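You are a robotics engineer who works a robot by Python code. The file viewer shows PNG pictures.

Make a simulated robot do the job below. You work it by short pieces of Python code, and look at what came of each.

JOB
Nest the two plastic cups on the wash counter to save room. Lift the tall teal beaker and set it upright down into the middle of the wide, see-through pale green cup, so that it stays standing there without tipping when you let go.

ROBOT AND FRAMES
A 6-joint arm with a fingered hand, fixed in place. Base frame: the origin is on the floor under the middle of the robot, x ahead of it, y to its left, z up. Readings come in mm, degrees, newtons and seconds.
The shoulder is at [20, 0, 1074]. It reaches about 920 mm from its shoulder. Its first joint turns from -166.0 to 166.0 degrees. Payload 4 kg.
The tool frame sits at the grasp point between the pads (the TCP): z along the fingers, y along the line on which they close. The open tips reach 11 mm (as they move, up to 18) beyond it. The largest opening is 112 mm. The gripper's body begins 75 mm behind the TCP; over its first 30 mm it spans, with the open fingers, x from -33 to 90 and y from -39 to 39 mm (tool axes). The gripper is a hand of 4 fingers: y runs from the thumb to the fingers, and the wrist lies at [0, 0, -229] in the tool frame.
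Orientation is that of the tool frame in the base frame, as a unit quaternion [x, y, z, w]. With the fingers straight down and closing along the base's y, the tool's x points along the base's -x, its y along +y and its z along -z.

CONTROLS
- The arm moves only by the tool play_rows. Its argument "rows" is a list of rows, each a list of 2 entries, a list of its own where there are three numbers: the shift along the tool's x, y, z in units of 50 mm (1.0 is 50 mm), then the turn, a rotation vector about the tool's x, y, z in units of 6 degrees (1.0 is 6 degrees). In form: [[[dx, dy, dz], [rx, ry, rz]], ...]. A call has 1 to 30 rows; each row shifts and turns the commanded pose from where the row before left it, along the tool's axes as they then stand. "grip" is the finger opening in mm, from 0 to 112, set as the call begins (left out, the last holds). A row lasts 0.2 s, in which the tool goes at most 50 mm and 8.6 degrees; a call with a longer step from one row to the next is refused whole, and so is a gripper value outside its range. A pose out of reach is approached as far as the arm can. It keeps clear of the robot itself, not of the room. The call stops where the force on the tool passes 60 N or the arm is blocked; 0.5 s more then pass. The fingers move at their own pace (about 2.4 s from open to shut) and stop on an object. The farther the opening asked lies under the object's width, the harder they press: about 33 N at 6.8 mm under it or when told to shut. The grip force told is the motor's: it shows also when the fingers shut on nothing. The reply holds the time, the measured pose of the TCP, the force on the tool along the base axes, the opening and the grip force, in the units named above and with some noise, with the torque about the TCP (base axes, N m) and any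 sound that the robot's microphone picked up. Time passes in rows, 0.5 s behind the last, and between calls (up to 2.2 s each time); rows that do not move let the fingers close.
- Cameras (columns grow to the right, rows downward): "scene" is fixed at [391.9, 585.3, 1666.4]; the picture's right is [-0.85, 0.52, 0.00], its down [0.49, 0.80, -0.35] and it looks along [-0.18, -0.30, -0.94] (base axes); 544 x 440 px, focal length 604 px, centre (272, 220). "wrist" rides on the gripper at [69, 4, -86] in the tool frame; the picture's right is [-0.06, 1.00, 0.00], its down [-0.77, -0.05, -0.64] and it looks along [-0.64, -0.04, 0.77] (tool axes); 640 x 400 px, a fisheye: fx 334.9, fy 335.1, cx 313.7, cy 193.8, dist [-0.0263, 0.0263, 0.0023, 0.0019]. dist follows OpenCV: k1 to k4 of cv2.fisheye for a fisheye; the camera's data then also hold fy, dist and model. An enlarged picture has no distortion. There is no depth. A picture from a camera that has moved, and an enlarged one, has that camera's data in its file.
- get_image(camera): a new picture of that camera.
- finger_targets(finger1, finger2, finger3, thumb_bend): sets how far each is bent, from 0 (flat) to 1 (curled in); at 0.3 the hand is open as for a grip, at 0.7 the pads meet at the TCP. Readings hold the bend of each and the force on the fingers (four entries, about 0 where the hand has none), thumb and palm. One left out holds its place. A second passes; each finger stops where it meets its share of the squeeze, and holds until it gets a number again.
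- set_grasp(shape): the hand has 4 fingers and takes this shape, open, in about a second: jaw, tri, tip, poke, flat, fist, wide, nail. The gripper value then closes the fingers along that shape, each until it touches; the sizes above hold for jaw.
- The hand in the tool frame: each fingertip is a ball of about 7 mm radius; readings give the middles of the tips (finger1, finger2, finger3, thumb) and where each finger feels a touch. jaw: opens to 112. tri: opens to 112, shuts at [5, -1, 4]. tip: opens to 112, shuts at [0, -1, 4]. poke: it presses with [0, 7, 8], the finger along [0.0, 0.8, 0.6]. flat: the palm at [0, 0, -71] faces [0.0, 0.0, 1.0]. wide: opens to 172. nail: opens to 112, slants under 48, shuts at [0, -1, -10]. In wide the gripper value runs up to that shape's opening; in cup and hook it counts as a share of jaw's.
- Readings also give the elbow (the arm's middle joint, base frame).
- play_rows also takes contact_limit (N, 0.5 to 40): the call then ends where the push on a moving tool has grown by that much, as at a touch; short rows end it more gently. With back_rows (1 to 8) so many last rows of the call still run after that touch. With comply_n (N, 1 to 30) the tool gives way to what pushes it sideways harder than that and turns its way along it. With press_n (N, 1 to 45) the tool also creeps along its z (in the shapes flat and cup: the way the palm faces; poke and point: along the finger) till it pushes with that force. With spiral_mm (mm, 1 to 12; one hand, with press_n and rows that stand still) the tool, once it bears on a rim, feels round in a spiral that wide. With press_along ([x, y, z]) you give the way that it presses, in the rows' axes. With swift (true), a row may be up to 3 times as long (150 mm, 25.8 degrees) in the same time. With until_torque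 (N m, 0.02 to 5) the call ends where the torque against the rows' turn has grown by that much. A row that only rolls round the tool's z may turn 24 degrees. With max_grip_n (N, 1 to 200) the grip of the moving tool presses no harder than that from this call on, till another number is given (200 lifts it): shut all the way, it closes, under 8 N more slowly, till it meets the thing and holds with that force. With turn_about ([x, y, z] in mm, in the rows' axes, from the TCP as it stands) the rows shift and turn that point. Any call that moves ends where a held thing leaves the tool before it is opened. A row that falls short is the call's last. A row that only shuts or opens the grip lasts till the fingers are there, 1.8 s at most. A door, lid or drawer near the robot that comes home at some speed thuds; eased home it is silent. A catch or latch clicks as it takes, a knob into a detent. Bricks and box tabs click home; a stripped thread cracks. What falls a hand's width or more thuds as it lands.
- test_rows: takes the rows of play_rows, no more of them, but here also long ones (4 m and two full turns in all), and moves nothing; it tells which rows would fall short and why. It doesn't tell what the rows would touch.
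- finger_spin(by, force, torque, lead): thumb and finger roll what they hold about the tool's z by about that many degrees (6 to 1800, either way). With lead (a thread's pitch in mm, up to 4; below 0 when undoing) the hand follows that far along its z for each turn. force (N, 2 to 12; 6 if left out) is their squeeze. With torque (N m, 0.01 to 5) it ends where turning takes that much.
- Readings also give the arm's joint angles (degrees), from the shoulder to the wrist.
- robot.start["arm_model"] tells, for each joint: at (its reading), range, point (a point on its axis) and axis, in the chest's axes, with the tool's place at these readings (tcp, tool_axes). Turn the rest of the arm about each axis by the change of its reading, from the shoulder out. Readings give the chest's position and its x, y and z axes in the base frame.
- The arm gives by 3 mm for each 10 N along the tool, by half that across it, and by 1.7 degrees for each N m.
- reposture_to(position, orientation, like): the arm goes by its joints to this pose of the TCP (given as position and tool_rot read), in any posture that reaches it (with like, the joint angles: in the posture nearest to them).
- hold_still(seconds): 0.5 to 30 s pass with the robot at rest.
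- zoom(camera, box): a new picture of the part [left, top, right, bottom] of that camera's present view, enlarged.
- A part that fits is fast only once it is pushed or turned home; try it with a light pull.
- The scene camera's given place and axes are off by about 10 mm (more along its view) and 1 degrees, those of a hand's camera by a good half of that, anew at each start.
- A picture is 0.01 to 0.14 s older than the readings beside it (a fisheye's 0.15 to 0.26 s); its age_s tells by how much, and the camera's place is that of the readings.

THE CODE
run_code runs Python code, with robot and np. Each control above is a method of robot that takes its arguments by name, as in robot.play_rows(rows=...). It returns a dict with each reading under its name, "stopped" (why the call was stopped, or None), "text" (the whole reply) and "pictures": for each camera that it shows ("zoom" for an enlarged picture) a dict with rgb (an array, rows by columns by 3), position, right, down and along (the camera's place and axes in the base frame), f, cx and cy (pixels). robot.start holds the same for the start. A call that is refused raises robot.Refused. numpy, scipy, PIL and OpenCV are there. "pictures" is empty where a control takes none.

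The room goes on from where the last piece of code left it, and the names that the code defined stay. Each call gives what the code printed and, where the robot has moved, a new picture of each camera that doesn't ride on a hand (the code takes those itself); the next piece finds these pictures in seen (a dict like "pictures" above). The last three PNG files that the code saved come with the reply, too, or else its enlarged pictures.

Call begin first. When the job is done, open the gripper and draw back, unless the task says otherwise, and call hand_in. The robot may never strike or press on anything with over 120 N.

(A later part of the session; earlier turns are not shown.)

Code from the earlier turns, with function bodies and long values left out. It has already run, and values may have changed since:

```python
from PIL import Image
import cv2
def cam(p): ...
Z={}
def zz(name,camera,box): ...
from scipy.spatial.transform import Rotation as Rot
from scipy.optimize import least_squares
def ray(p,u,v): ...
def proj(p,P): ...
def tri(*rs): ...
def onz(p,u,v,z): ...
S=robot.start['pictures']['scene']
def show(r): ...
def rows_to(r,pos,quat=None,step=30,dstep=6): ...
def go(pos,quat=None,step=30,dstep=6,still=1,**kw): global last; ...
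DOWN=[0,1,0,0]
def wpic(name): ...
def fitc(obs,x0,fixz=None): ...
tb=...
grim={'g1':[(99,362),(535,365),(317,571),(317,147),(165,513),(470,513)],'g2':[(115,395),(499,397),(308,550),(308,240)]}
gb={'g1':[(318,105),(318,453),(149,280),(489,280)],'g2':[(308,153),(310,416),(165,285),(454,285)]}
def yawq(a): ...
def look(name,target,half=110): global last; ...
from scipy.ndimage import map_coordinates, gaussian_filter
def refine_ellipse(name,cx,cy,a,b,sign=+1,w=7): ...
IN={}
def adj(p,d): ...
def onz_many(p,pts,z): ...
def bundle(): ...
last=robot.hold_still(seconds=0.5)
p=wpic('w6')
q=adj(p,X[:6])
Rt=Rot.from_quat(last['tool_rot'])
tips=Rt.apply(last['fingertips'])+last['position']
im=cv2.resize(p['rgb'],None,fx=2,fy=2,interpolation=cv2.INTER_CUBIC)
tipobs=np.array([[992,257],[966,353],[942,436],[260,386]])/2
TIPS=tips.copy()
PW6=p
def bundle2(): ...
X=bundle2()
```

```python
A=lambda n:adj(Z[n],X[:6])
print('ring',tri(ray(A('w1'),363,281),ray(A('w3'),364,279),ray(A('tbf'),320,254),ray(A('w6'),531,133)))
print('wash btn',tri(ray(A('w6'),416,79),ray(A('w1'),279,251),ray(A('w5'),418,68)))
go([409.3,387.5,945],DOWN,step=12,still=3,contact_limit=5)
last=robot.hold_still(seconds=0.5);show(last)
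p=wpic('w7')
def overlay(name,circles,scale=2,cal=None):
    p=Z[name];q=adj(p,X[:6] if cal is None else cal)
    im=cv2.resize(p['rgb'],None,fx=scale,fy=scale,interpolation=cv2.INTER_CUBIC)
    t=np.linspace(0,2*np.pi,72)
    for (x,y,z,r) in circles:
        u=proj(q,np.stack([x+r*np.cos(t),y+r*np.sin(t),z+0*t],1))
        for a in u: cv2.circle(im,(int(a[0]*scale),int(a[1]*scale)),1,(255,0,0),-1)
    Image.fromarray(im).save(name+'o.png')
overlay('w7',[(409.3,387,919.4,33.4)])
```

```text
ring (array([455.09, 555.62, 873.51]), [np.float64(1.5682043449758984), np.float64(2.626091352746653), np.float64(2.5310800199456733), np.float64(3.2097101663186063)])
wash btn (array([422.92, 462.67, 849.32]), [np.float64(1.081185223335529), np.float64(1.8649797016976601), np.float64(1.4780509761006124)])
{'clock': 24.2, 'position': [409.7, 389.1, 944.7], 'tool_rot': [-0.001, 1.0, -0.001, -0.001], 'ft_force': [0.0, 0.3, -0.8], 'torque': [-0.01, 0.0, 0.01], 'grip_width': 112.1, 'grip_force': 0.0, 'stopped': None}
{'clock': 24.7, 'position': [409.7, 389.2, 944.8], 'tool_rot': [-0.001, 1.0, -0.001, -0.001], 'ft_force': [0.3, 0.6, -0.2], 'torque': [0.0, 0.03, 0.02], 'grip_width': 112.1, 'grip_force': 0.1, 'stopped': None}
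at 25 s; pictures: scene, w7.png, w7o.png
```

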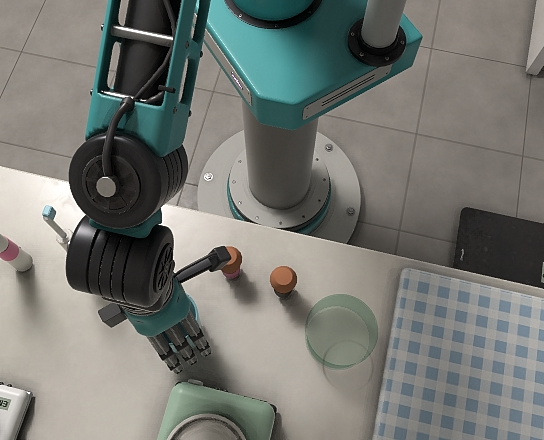

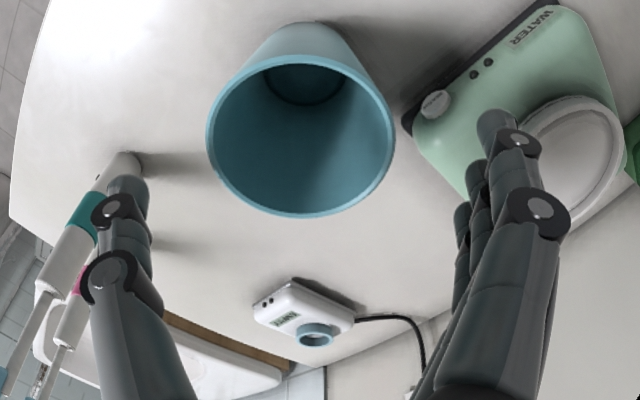

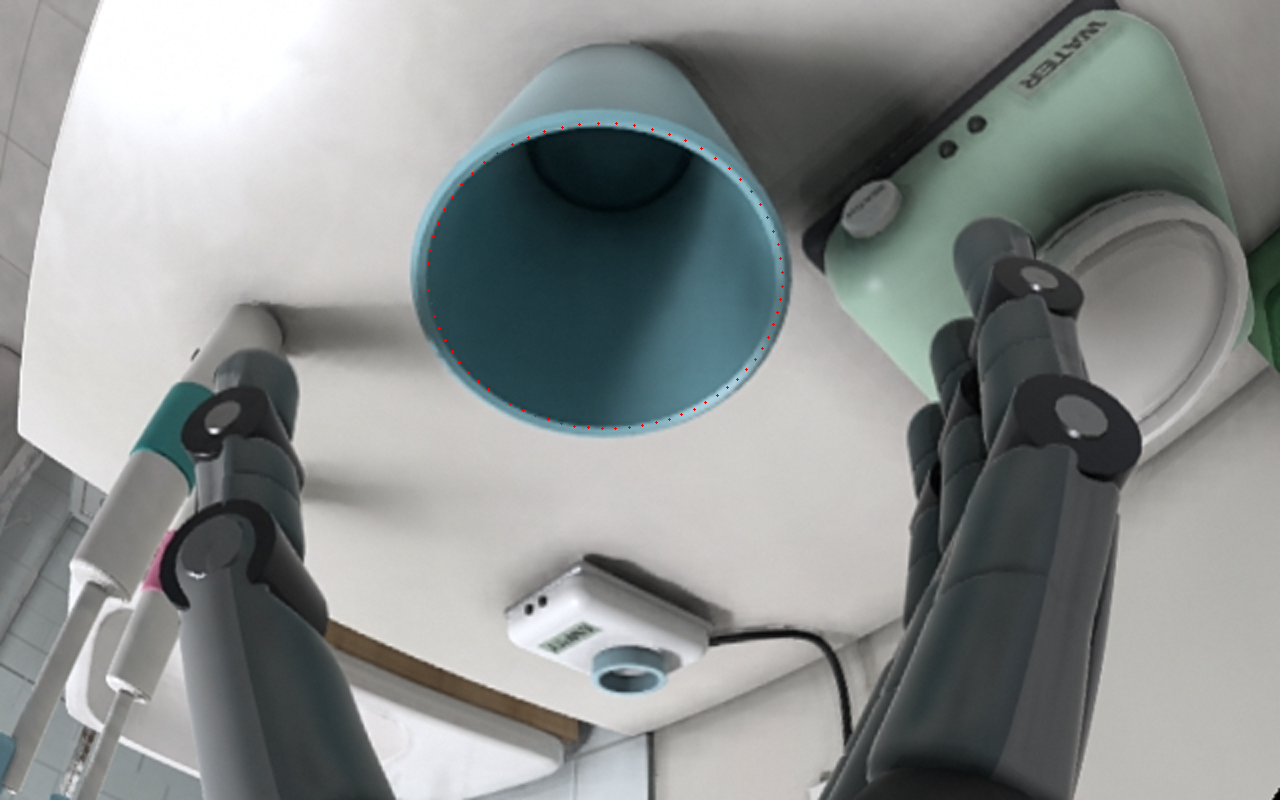

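```python
go([409.3,387.2,906],DOWN,step=8,still=3,contact_limit=4)
p=wpic('w8')
ZR=[[[0,0,0],[0,0,0]]]
if last['stopped'] is None:
    last=robot.play_rows(rows=ZR*4,grip=86,max_grip_n=8);print(last['text'])
    p=wpic('w9')
```

```text
{'clock': 27.0, 'position': [410.6, 386.6, 906.0], 'tool_rot': [0.005, 1.0, -0.002, -0.001], 'ft_force': [-0.4, -0.6, 1.3], 'torque': [0.0, -0.01, -0.02], 'grip_width': 112.1, 'grip_force': 0.2, 'stopped': None}
clock: 29.2
position: [410.6, 386.6, 906.1]
tool_rot: [0.005, 1.0, -0.001, -0.001]
ft_force: [0.3, 0.3, 0.1]
mean force: [-0.07, 0.13, 0.0]
torque: [0.0, -0.01, 0.01]
grip_width: 86.7
grip_force: 0.1
shape: jaw
bend: [0.39, 0.39, 0.39, 0.39]
finger forces: [0.0, 0.1, 0.0, 0.1, 0.0, 0.1]
fingertips: [[18.3, 49.5, 5.5], [0.1, 50.4, 5.8], [-19.0, 50.5, 4.6], [0.4, -50.9, 3.3]]
joint angles: [-44.7, 46.2, 0.0, 87.5, -0.1, 46.4, -44.8]
elbow: [239.7, 217.4, 1317.5]
joints allow a turn about the tool's z of: [210.0, -120.0]
chest position: [-0.4, -0.4, 1074.7]
chest axes: [[1.0, 0.0, 0.0], [0.0, 1.0, 0.0], [0.0, 0.0, 1.0]]
at 29 s; pictures: scene, w8.png, w9.png
```

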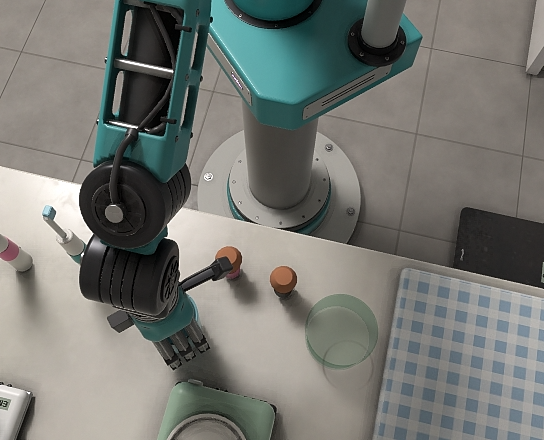

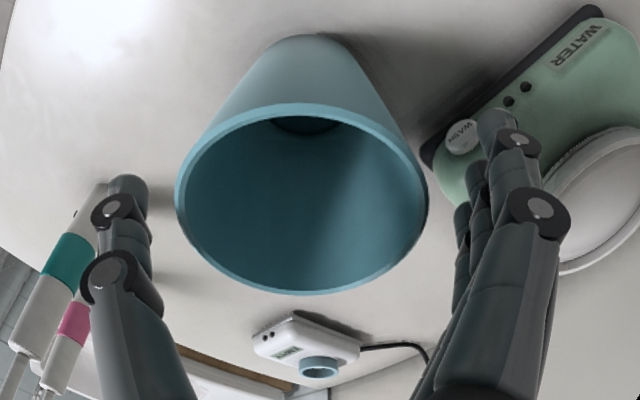

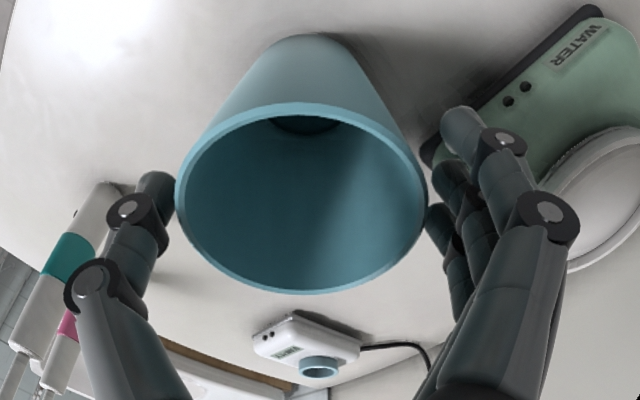

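```python
last=robot.play_rows(rows=ZR*10,grip=0,max_grip_n=8);print(last['text'])
last=robot.hold_still(seconds=1);print(last['text'])
p=wpic('w10')
```

```text
clock: 32.4
position: [410.6, 386.6, 906.1]
tool_rot: [0.005, 1.0, -0.001, -0.001]
ft_force: [-0.8, -0.9, 0.1]
mean force: [0.05, 0.1, 0.0]
torque: [0.05, 0.01, -0.02]
grip_width: 60.2
grip_force: 8.3
shape: jaw
bend: [0.51, 0.47, 0.51, 0.47]
finger forces: [3.4, 2.5, 3.5, 0.0, 9.0, 0.0]
fingertips: [[18.9, 34.2, 3.9], [0.4, 39.2, 4.8], [-18.5, 33.4, 4.3], [0.4, -40.9, 2.4]]
touch: [[16.8, 29.8, 3.8], [-1.5, 33.6, 3.9], [-15.4, 29.1, 3.7], [1.5, -36.7, 1.2]]
joint angles: [-44.7, 46.2, 0.0, 87.5, -0.1, 46.3, -44.8]
elbow: [240.4, 217.2, 1318.0]
joints allow a turn about the tool's z of: [210.0, -120.0]
chest position: [-0.4, -0.4, 1074.7]
chest axes: [[1.0, 0.0, 0.0], [0.0, 1.0, 0.0], [0.0, 0.0, 1.0]]
clock: 33.4
position: [410.6, 386.6, 906.1]
tool_rot: [0.005, 1.0, -0.001, -0.001]
ft_force: [-0.2, 0.3, -0.5]
mean force: [0.18, 0.03, -0.17]
torque: [0.01, -0.02, -0.02]
grip_width: 60.2
grip_force: 8.4
shape: jaw
bend: [0.51, 0.47, 0.51, 0.47]
finger forces: [3.3, 2.6, 3.6, 0.0, 9.0, 0.1]
fingertips: [[19.4, 34.5, 4.8], [0.4, 39.2, 4.8], [-18.5, 33.4, 4.3], [0.4, -40.9, 2.4]]
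touch: [[17.2, 29.7, 4.2], [-0.5, 34.2, 3.4], [-16.5, 28.7, 3.1], [0.5, -36.0, 1.8]]
joint angles: [-44.7, 46.2, 0.0, 87.5, -0.1, 46.3, -44.8]
elbow: [240.4, 217.2, 1318.0]
chest position: [-0.4, -0.4, 1074.7]
chest axes: [[1.0, 0.0, 0.0], [0.0, 1.0, 0.0], [0.0, 0.0, 1.0]]
at 33 s; pictures: scene, w10.png
```

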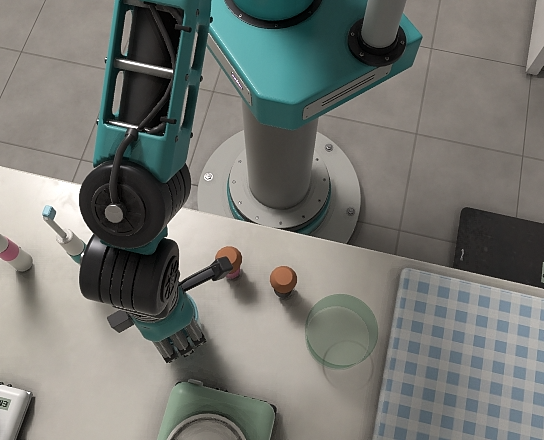

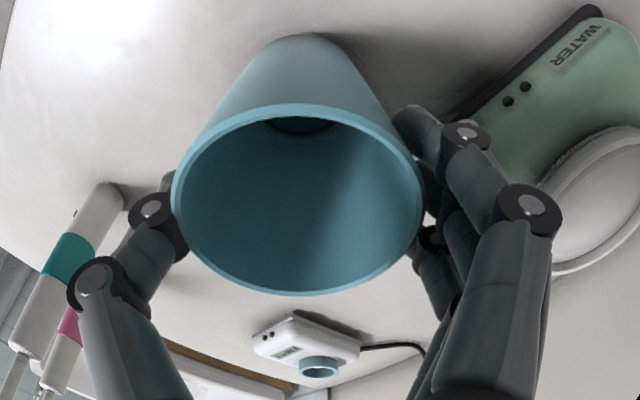

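```python
GRASP=last
go([410.6,386.6,925],None,step=4,still=2)
p=wpic('w11')
go([410.6,386.6,1015],None,step=12,still=4)
print(last['text'])
p=wpic('w12')
```

```text
{'clock': 34.9, 'position': [410.5, 385.2, 924.2], 'tool_rot': [0.005, 1.0, -0.001, -0.001], 'ft_force': [0.9, -0.7, -0.7], 'torque': [0.03, 0.03, 0.0], 'grip_width': 60.2, 'grip_force': 8.2, 'stopped': None}
{'clock': 37.4, 'position': [409.6, 387.4, 1016.3], 'tool_rot': [0.005, 1.0, -0.001, -0.001], 'ft_force': [-0.3, -0.4, -1.8], 'torque': [-0.03, 0.02, -0.02], 'grip_width': 60.1, 'grip_force': 7.7, 'stopped': None}
clock: 37.4
position: [409.6, 387.4, 1016.3]
tool_rot: [0.005, 1.0, -0.001, -0.001]
ft_force: [-0.3, -0.4, -1.8]
mean force: [-0.04, 0.21, -0.42]
torque: [-0.03, 0.02, -0.02]
grip_width: 60.1
grip_force: 7.7
shape: jaw
bend: [0.51, 0.47, 0.52, 0.47]
finger forces: [3.4, 2.5, 3.5, 0.0, 8.9, 0.1]
fingertips: [[19.4, 34.5, 4.8], [0.4, 39.2, 4.8], [-18.5, 33.4, 4.3], [0.4, -40.9, 2.4]]
touch: [[16.8, 30.5, 4.2], [-0.3, 34.5, 3.9], [-16.5, 28.8, 3.8], [1.1, -35.8, 1.8]]
joint angles: [-44.8, 37.9, 0.0, 80.8, -0.1, 61.4, -44.7]
elbow: [209.5, 186.1, 1360.1]
joints allow a turn about the tool's z of: [210.0, -120.0]
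chest position: [-0.4, -0.4, 1074.7]
chest axes: [[1.0, 0.0, 0.0], [0.0, 1.0, 0.0], [0.0, 0.0, 1.0]]
at 37 s; pictures: scene, w11.png, w12.png
```

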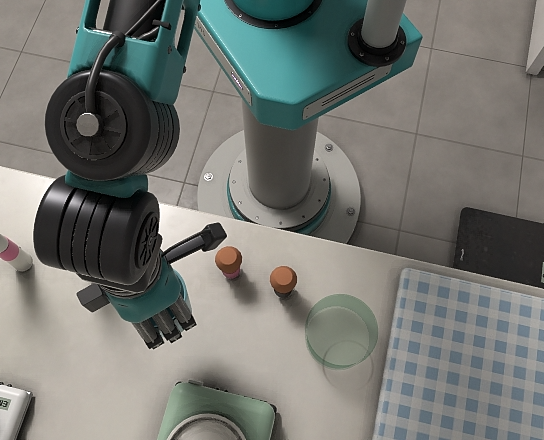

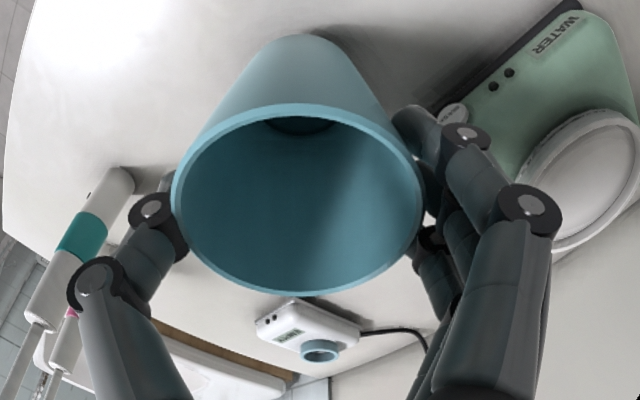

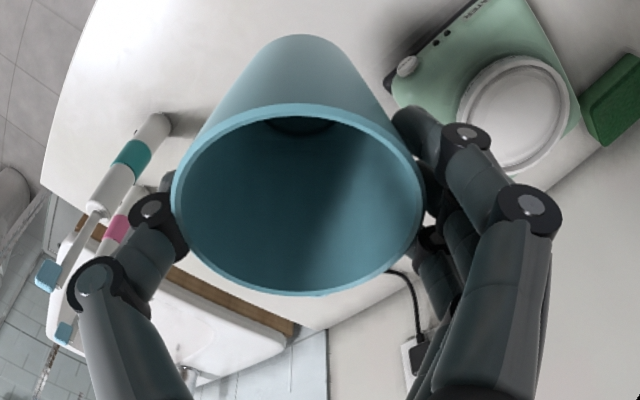

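```python
QG=GRASP['tool_rot']
go([226,511,1015],QG,step=16,still=3)
p=wpic('w13')
go([226,511,983],QG,step=8,still=3,contact_limit=3)
last=robot.hold_still(seconds=0.5);show(last)
p=wpic('w14')
overlay('w14',[(225.5,509.8,880,47.7),(225.5,509.8,820,44.7)])
zz('s2','scene',[280,270,420,400])
```

```text
{'clock': 40.9, 'position': [225.8, 509.9, 1015.2], 'tool_rot': [0.005, 1.0, -0.001, -0.001], 'ft_force': [0.2, -0.3, -0.2], 'torque': [0.02, 0.0, -0.01], 'grip_width': 60.1, 'grip_force': 7.7, 'stopped': None}
{'clock': 43.0, 'position': [226.3, 510.5, 981.2], 'tool_rot': [0.004, 1.0, 0.002, 0.002], 'ft_force': [-0.1, 0.4, -0.9], 'torque': [0.02, 0.0, 0.02], 'grip_width': 60.1, 'grip_force': 8.0, 'stopped': None}
{'clock': 43.5, 'position': [226.3, 510.5, 981.3], 'tool_rot': [0.004, 1.0, 0.002, 0.002], 'ft_force': [-0.2, 0.0, 0.2], 'torque': [-0.01, -0.01, 0.01], 'grip_width': 60.1, 'grip_force': 8.3, 'stopped': None}
s2 (440, 544, 3) {'position': array([ 391.9,  585.3, 1666.4]), 'right': array([-0.85,  0.52,  0.  ]), 'down': array([ 0.49,  0.8 , -0.35]), 'along': array([-0.18, -0.3 , -0.94]), 'f': 2045.8, 'cx': 8.0, 'cy': -169.2, 'age_s': 0.099}
at 44 s; pictures: scene, w14.png, w14o.png, s2.png
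```

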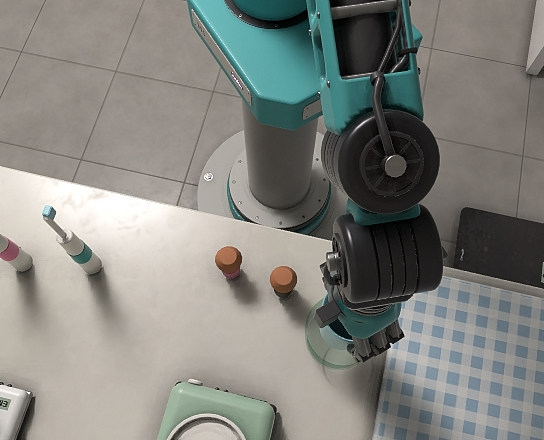

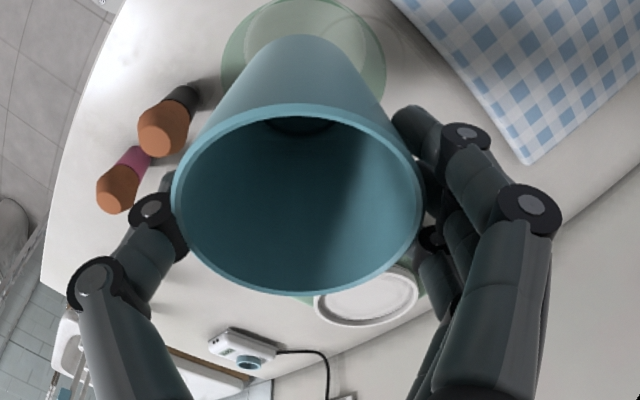

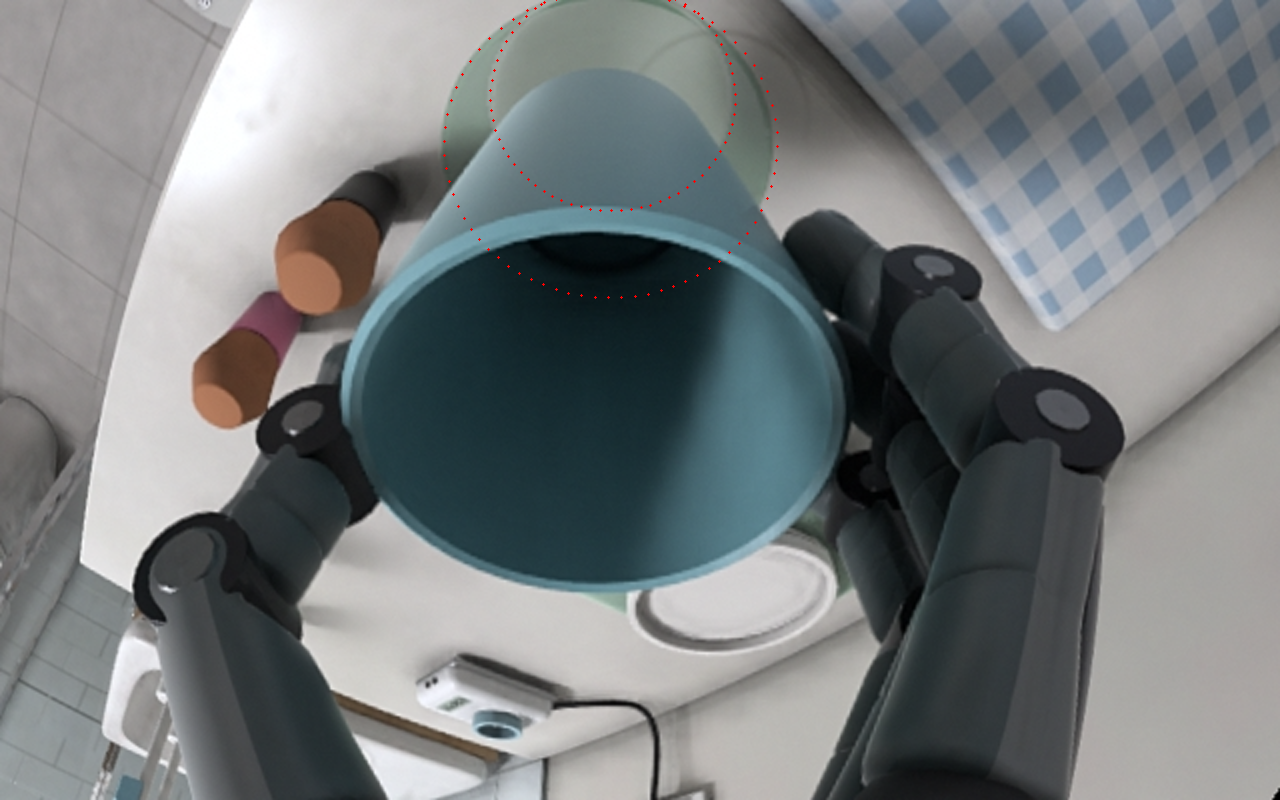

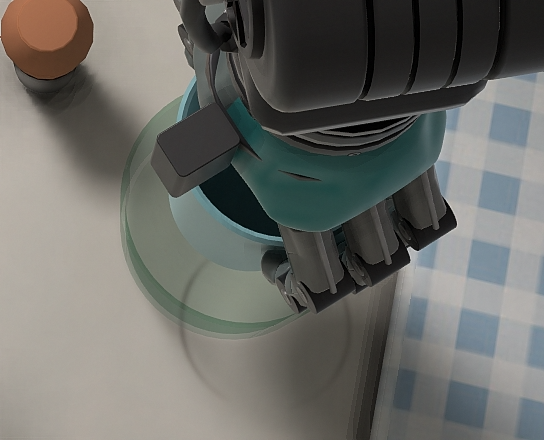

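```python
def rel(dv,n=1,still=3,**kw):
    global last
    v=Rot.from_quat(last['tool_rot']).inv().apply(np.array(dv,float)/n)/50
    last=robot.play_rows(rows=[[list(map(float,v)),[0,0,0]]]*n+ZR*still,**kw);show(last);print(last.get('mean force'));return last
rel([0,0,-59],n=12,contact_limit=3)
last=robot.hold_still(seconds=0.5);show(last)
p=wpic('w15')
overlay('w15',[(225.5,509.8,880,47.7),(225.5,509.8,820,44.7)])
zz('wz15','wrist',[170,0,440,200])
zz('s3','scene',[280,270,420,400])
```

```text
{'clock': 46.7, 'position': [227.0, 511.5, 924.8], 'tool_rot': [0.004, 1.0, 0.002, 0.002], 'ft_force': [0.3, 0.1, -0.8], 'torque': [0.02, -0.02, 0.01], 'grip_width': 60.1, 'grip_force': 7.9, 'stopped': None}
[0.08, 0.26, -0.73]
{'clock': 47.2, 'position': [227.0, 511.5, 925.0], 'tool_rot': [0.004, 1.0, 0.002, 0.002], 'ft_force': [-1.1, -1.0, -0.4], 'torque': [-0.04, -0.02, -0.01], 'grip_width': 60.1, 'grip_force': 8.1, 'stopped': None}
wz15 (640, 640, 3) {'position': array([ 158.8,  516.5, 1009. ]), 'right': array([0.07, 1.  , 0.01]), 'down': array([ 0.76, -0.06,  0.64]), 'along': array([ 0.64, -0.04, -0.77]), 'f': 651.4, 'cx': 343.2, 'cy': 545.0, 'age_s': 0.185}
s3 (440, 544, 3) {'position': array([ 391.9,  585.3, 1666.4]), 'right': array([-0.85,  0.52,  0.  ]), 'down': array([ 0.49,  0.8 , -0.35]), 'along': array([-0.18, -0.3 , -0.94]), 'f': 2045.8, 'cx': 8.0, 'cy': -169.2, 'age_s': 0.113}
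at 47 s; pictures: scene, w15o.png, wz15.png, s3.png
```

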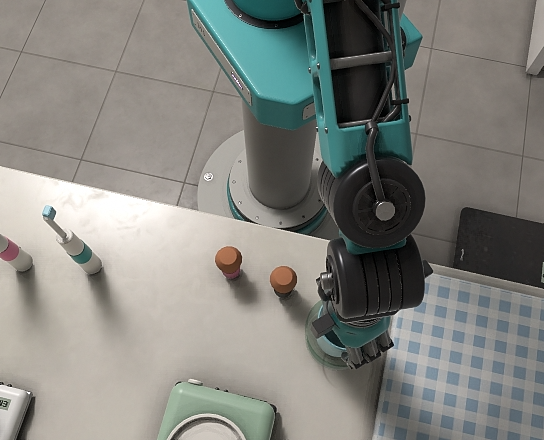

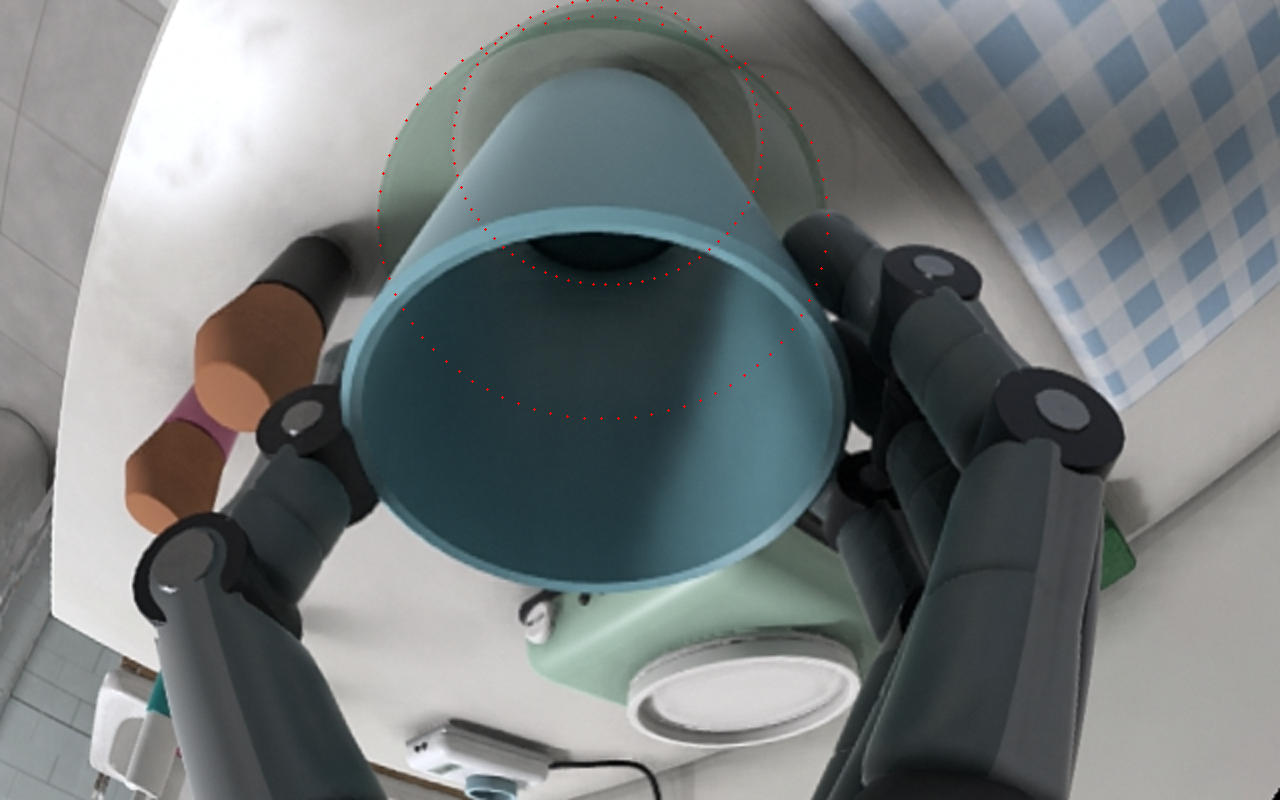

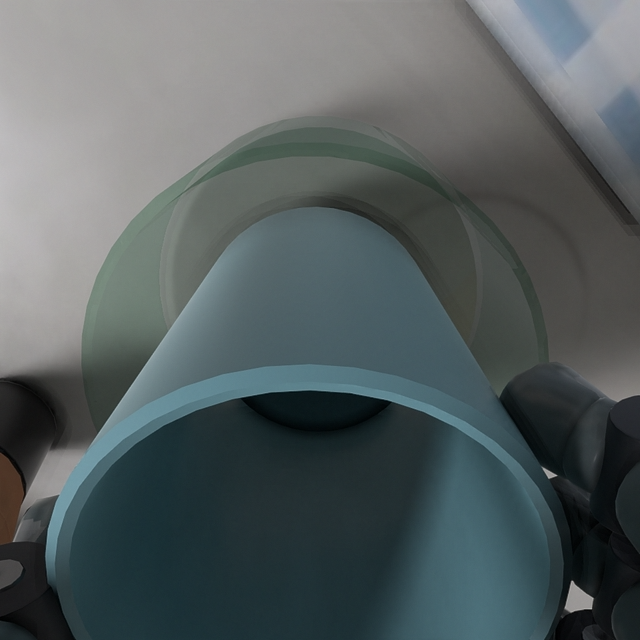

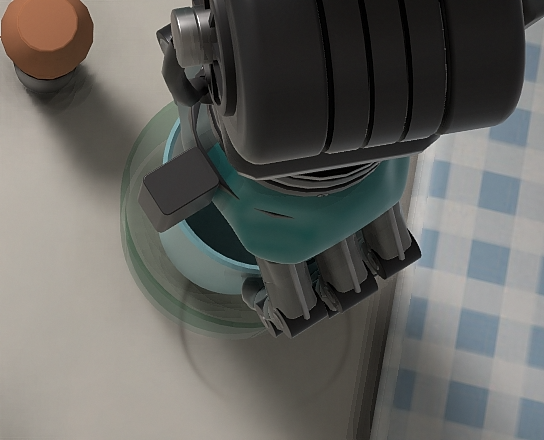

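```python
rel([-0.7,-0.5,-8],n=4,contact_limit=2.5)
if last['stopped'] is None:
    rel([0,0,-12],n=16,still=0,contact_limit=2.0)
last=robot.hold_still(seconds=1);print(last['text'])
p=wpic('w16')
```

```text
{'clock': 48.8, 'position': [226.5, 511.0, 914.8], 'tool_rot': [0.004, 1.0, 0.002, 0.002], 'ft_force': [-1.3, 0.2, -1.0], 'torque': [0.02, -0.01, 0.0], 'grip_width': 60.1, 'grip_force': 8.4, 'stopped': None}
[0.07, 0.24, -0.58]
{'clock': 51.8, 'position': [227.2, 512.2, 908.6], 'tool_rot': [0.003, 1.0, 0.004, 0.001], 'ft_force': [0.2, -0.2, 0.1], 'torque': [0.05, 0.05, 0.02], 'grip_width': 60.1, 'grip_force': 8.5, 'stopped': "stopped in row 12: the force on the tool changed by as much as was asked; the commanded pose now lies on the row's line, as far along as the tool got"}
None
clock: 52.8
position: [227.2, 512.3, 908.6]
tool_rot: [0.003, 1.0, 0.004, 0.001]
ft_force: [0.2, -0.1, 0.2]
mean force: [-0.07, 0.08, 1.01]
torque: [0.04, -0.02, -0.02]
grip_width: 60.1
grip_force: 8.3
shape: jaw
bend: [0.51, 0.47, 0.52, 0.47]
finger forces: [3.5, 2.6, 3.7, 0.0, 9.1, 0.1]
fingertips: [[19.2, 33.0, 3.7], [0.4, 39.2, 4.8], [-18.5, 33.4, 4.3], [0.4, -40.9, 2.4]]
touch: [[17.5, 29.3, 3.8], [-1.3, 33.8, 4.0], [-15.8, 28.8, 4.0], [0.8, -35.7, 1.8]]
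joint angles: [-68.0, 46.0, 0.0, 87.3, 0.0, 46.3, -21.5]
elbow: [135.6, 280.9, 1317.1]
chest position: [-0.4, -0.4, 1074.7]
chest axes: [[1.0, 0.0, 0.0], [0.0, 1.0, 0.0], [0.0, 0.0, 1.0]]
at 53 s; pictures: scene, w16.png
```

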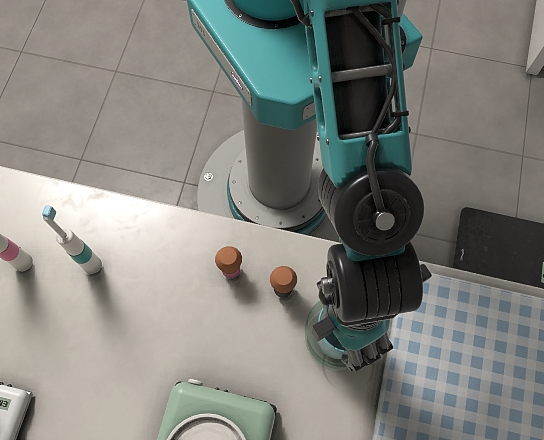

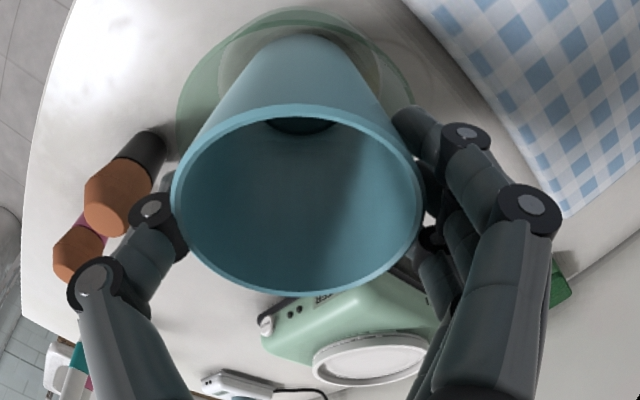

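```python
last=robot.play_rows(rows=ZR*5,grip=76);show(last)
last=robot.play_rows(rows=ZR*5,grip=104);print(last['text'])
p=wpic('w17')
```

```text
{'clock': 54.9, 'position': [227.2, 512.2, 908.4], 'tool_rot': [0.004, 1.0, 0.003, 0.001], 'ft_force': [0.0, 0.1, -1.2], 'torque': [0.03, 0.01, -0.03], 'grip_width': 76.0, 'grip_force': 0.0, 'stopped': None}
clock: 56.9
position: [227.1, 512.2, 908.4]
tool_rot: [0.004, 1.0, 0.003, 0.001]
ft_force: [0.5, 0.5, 0.0]
mean force: [0.08, 0.07, 0.07]
torque: [0.01, -0.02, -0.01]
grip_width: 104.6
grip_force: 0.1
shape: jaw
bend: [0.33, 0.33, 0.33, 0.33]
finger forces: [0.0, 0.0, 0.0, 0.0, 0.0, 0.0]
fingertips: [[19.3, 58.4, 4.9], [0.5, 58.9, 4.9], [-19.6, 59.4, 5.2], [0.0, -60.3, 2.9]]
joint angles: [-68.1, 46.0, 0.0, 87.2, 0.0, 46.4, -21.5]
elbow: [135.6, 280.9, 1317.1]
joints allow a turn about the tool's z of: [190.0, -150.0]
chest position: [-0.4, -0.4, 1074.7]
chest axes: [[1.0, 0.0, 0.0], [0.0, 1.0, 0.0], [0.0, 0.0, 1.0]]
at 57 s; pictures: scene, w17.png
```

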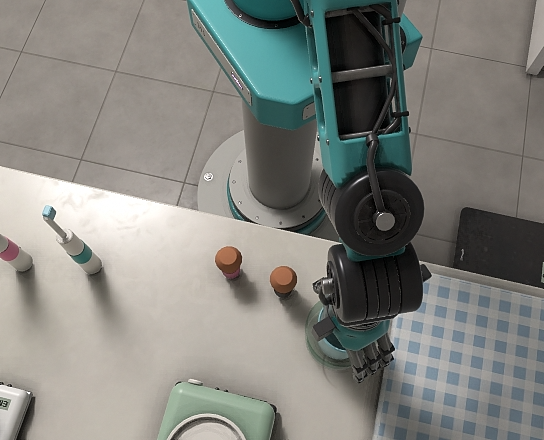

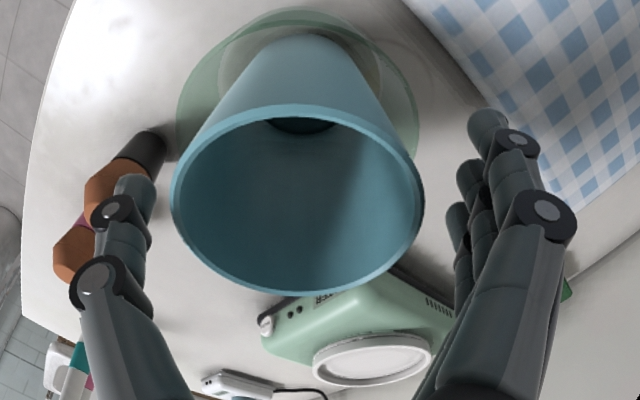

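```python
rel([0,0,50],n=8,still=0,contact_limit=4)
go([200,510,1030],DOWN,step=15,still=3,grip=112)
look('fin1',[226,511,880],100)
go([121.4,348.7,1080.4],DOWN,step=25,still=3)
last=robot.hold_still(seconds=3)
zz('fin_s','scene',[280,270,420,400])
r=robot.get_image(camera='scene');F=r['pictures']['scene']['rgb']
Image.fromarray(np.hstack([S['rgb'],F])).save('cmp.png')
```

```text
{'clock': 59.3, 'position': [225.3, 511.4, 959.9], 'tool_rot': [0.004, 1.0, 0.003, 0.001], 'ft_force': [-0.3, -0.2, -0.4], 'torque': [0.0, -0.04, 0.01], 'grip_width': 104.6, 'grip_force': 0.1, 'stopped': None}
None
{'clock': 61.0, 'position': [202.7, 510.3, 1030.3], 'tool_rot': [0.0, 1.0, -0.001, -0.001], 'ft_force': [0.2, -0.3, 0.1], 'torque': [0.02, 0.03, 0.01], 'grip_width': 111.6, 'grip_force': 0.1, 'stopped': None}
fin1 [315.48  86.76] [-70.3, 35.9, 0.0, 82.1, -0.2, 62.1, -19.6]
{'clock': 63.8, 'position': [121.1, 349.0, 1076.9], 'tool_rot': [0.0, 1.0, -0.001, -0.001], 'ft_force': [-1.0, 0.5, 0.6], 'torque': [0.0, 0.02, -0.03], 'grip_width': 111.6, 'grip_force': 0.1, 'stopped': None}
fin_s (440, 544, 3) {'position': array([ 391.9,  585.3, 1666.4]), 'right': array([-0.85,  0.52,  0.  ]), 'down': array([ 0.49,  0.8 , -0.35]), 'along': array([-0.18, -0.3 , -0.94]), 'f': 2045.8, 'cx': 8.0, 'cy': -169.2, 'age_s': 0.115}
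at 67 s; pictures: scene, fin_s.png, cmp.png
```

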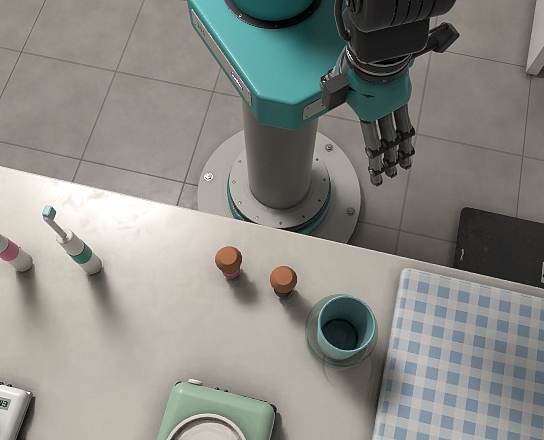

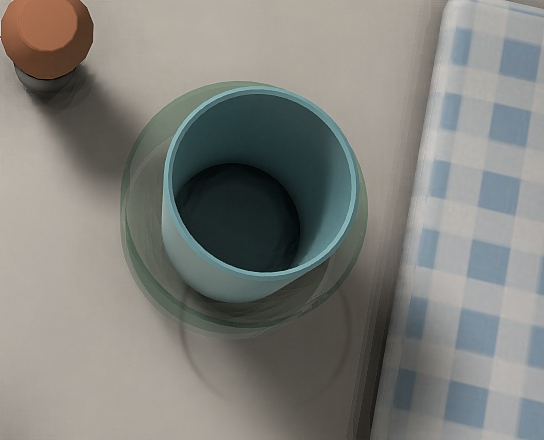

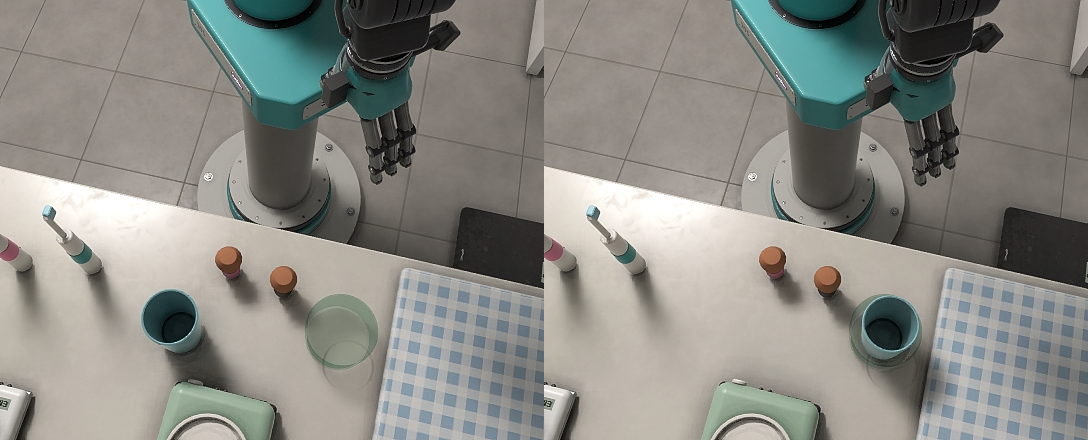

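```python
q=adj(Z['fin_s'],X[6:12])
print('teal rim',onz(q,259.5,182.5,922),' green rim',onz(q,247,204,880))
overlay('fin1',[(225.5,509.5,922,33.4),(225.5,509.5,880,47.7)],scale=1)
```

```text
teal rim [225.52 510.03 922.  ]  green rim [225.45 510.44 880.  ]
at 67 s; pictures: fin1o.png
```

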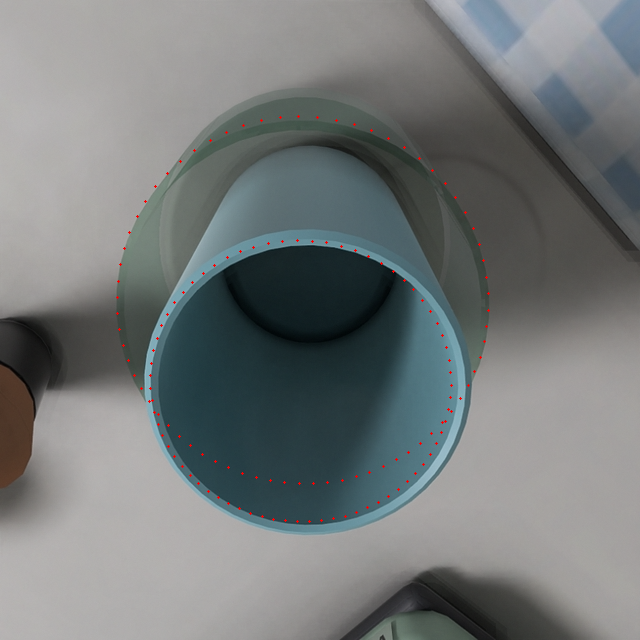

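Request:
hand_in()

```text
Handed in.
```

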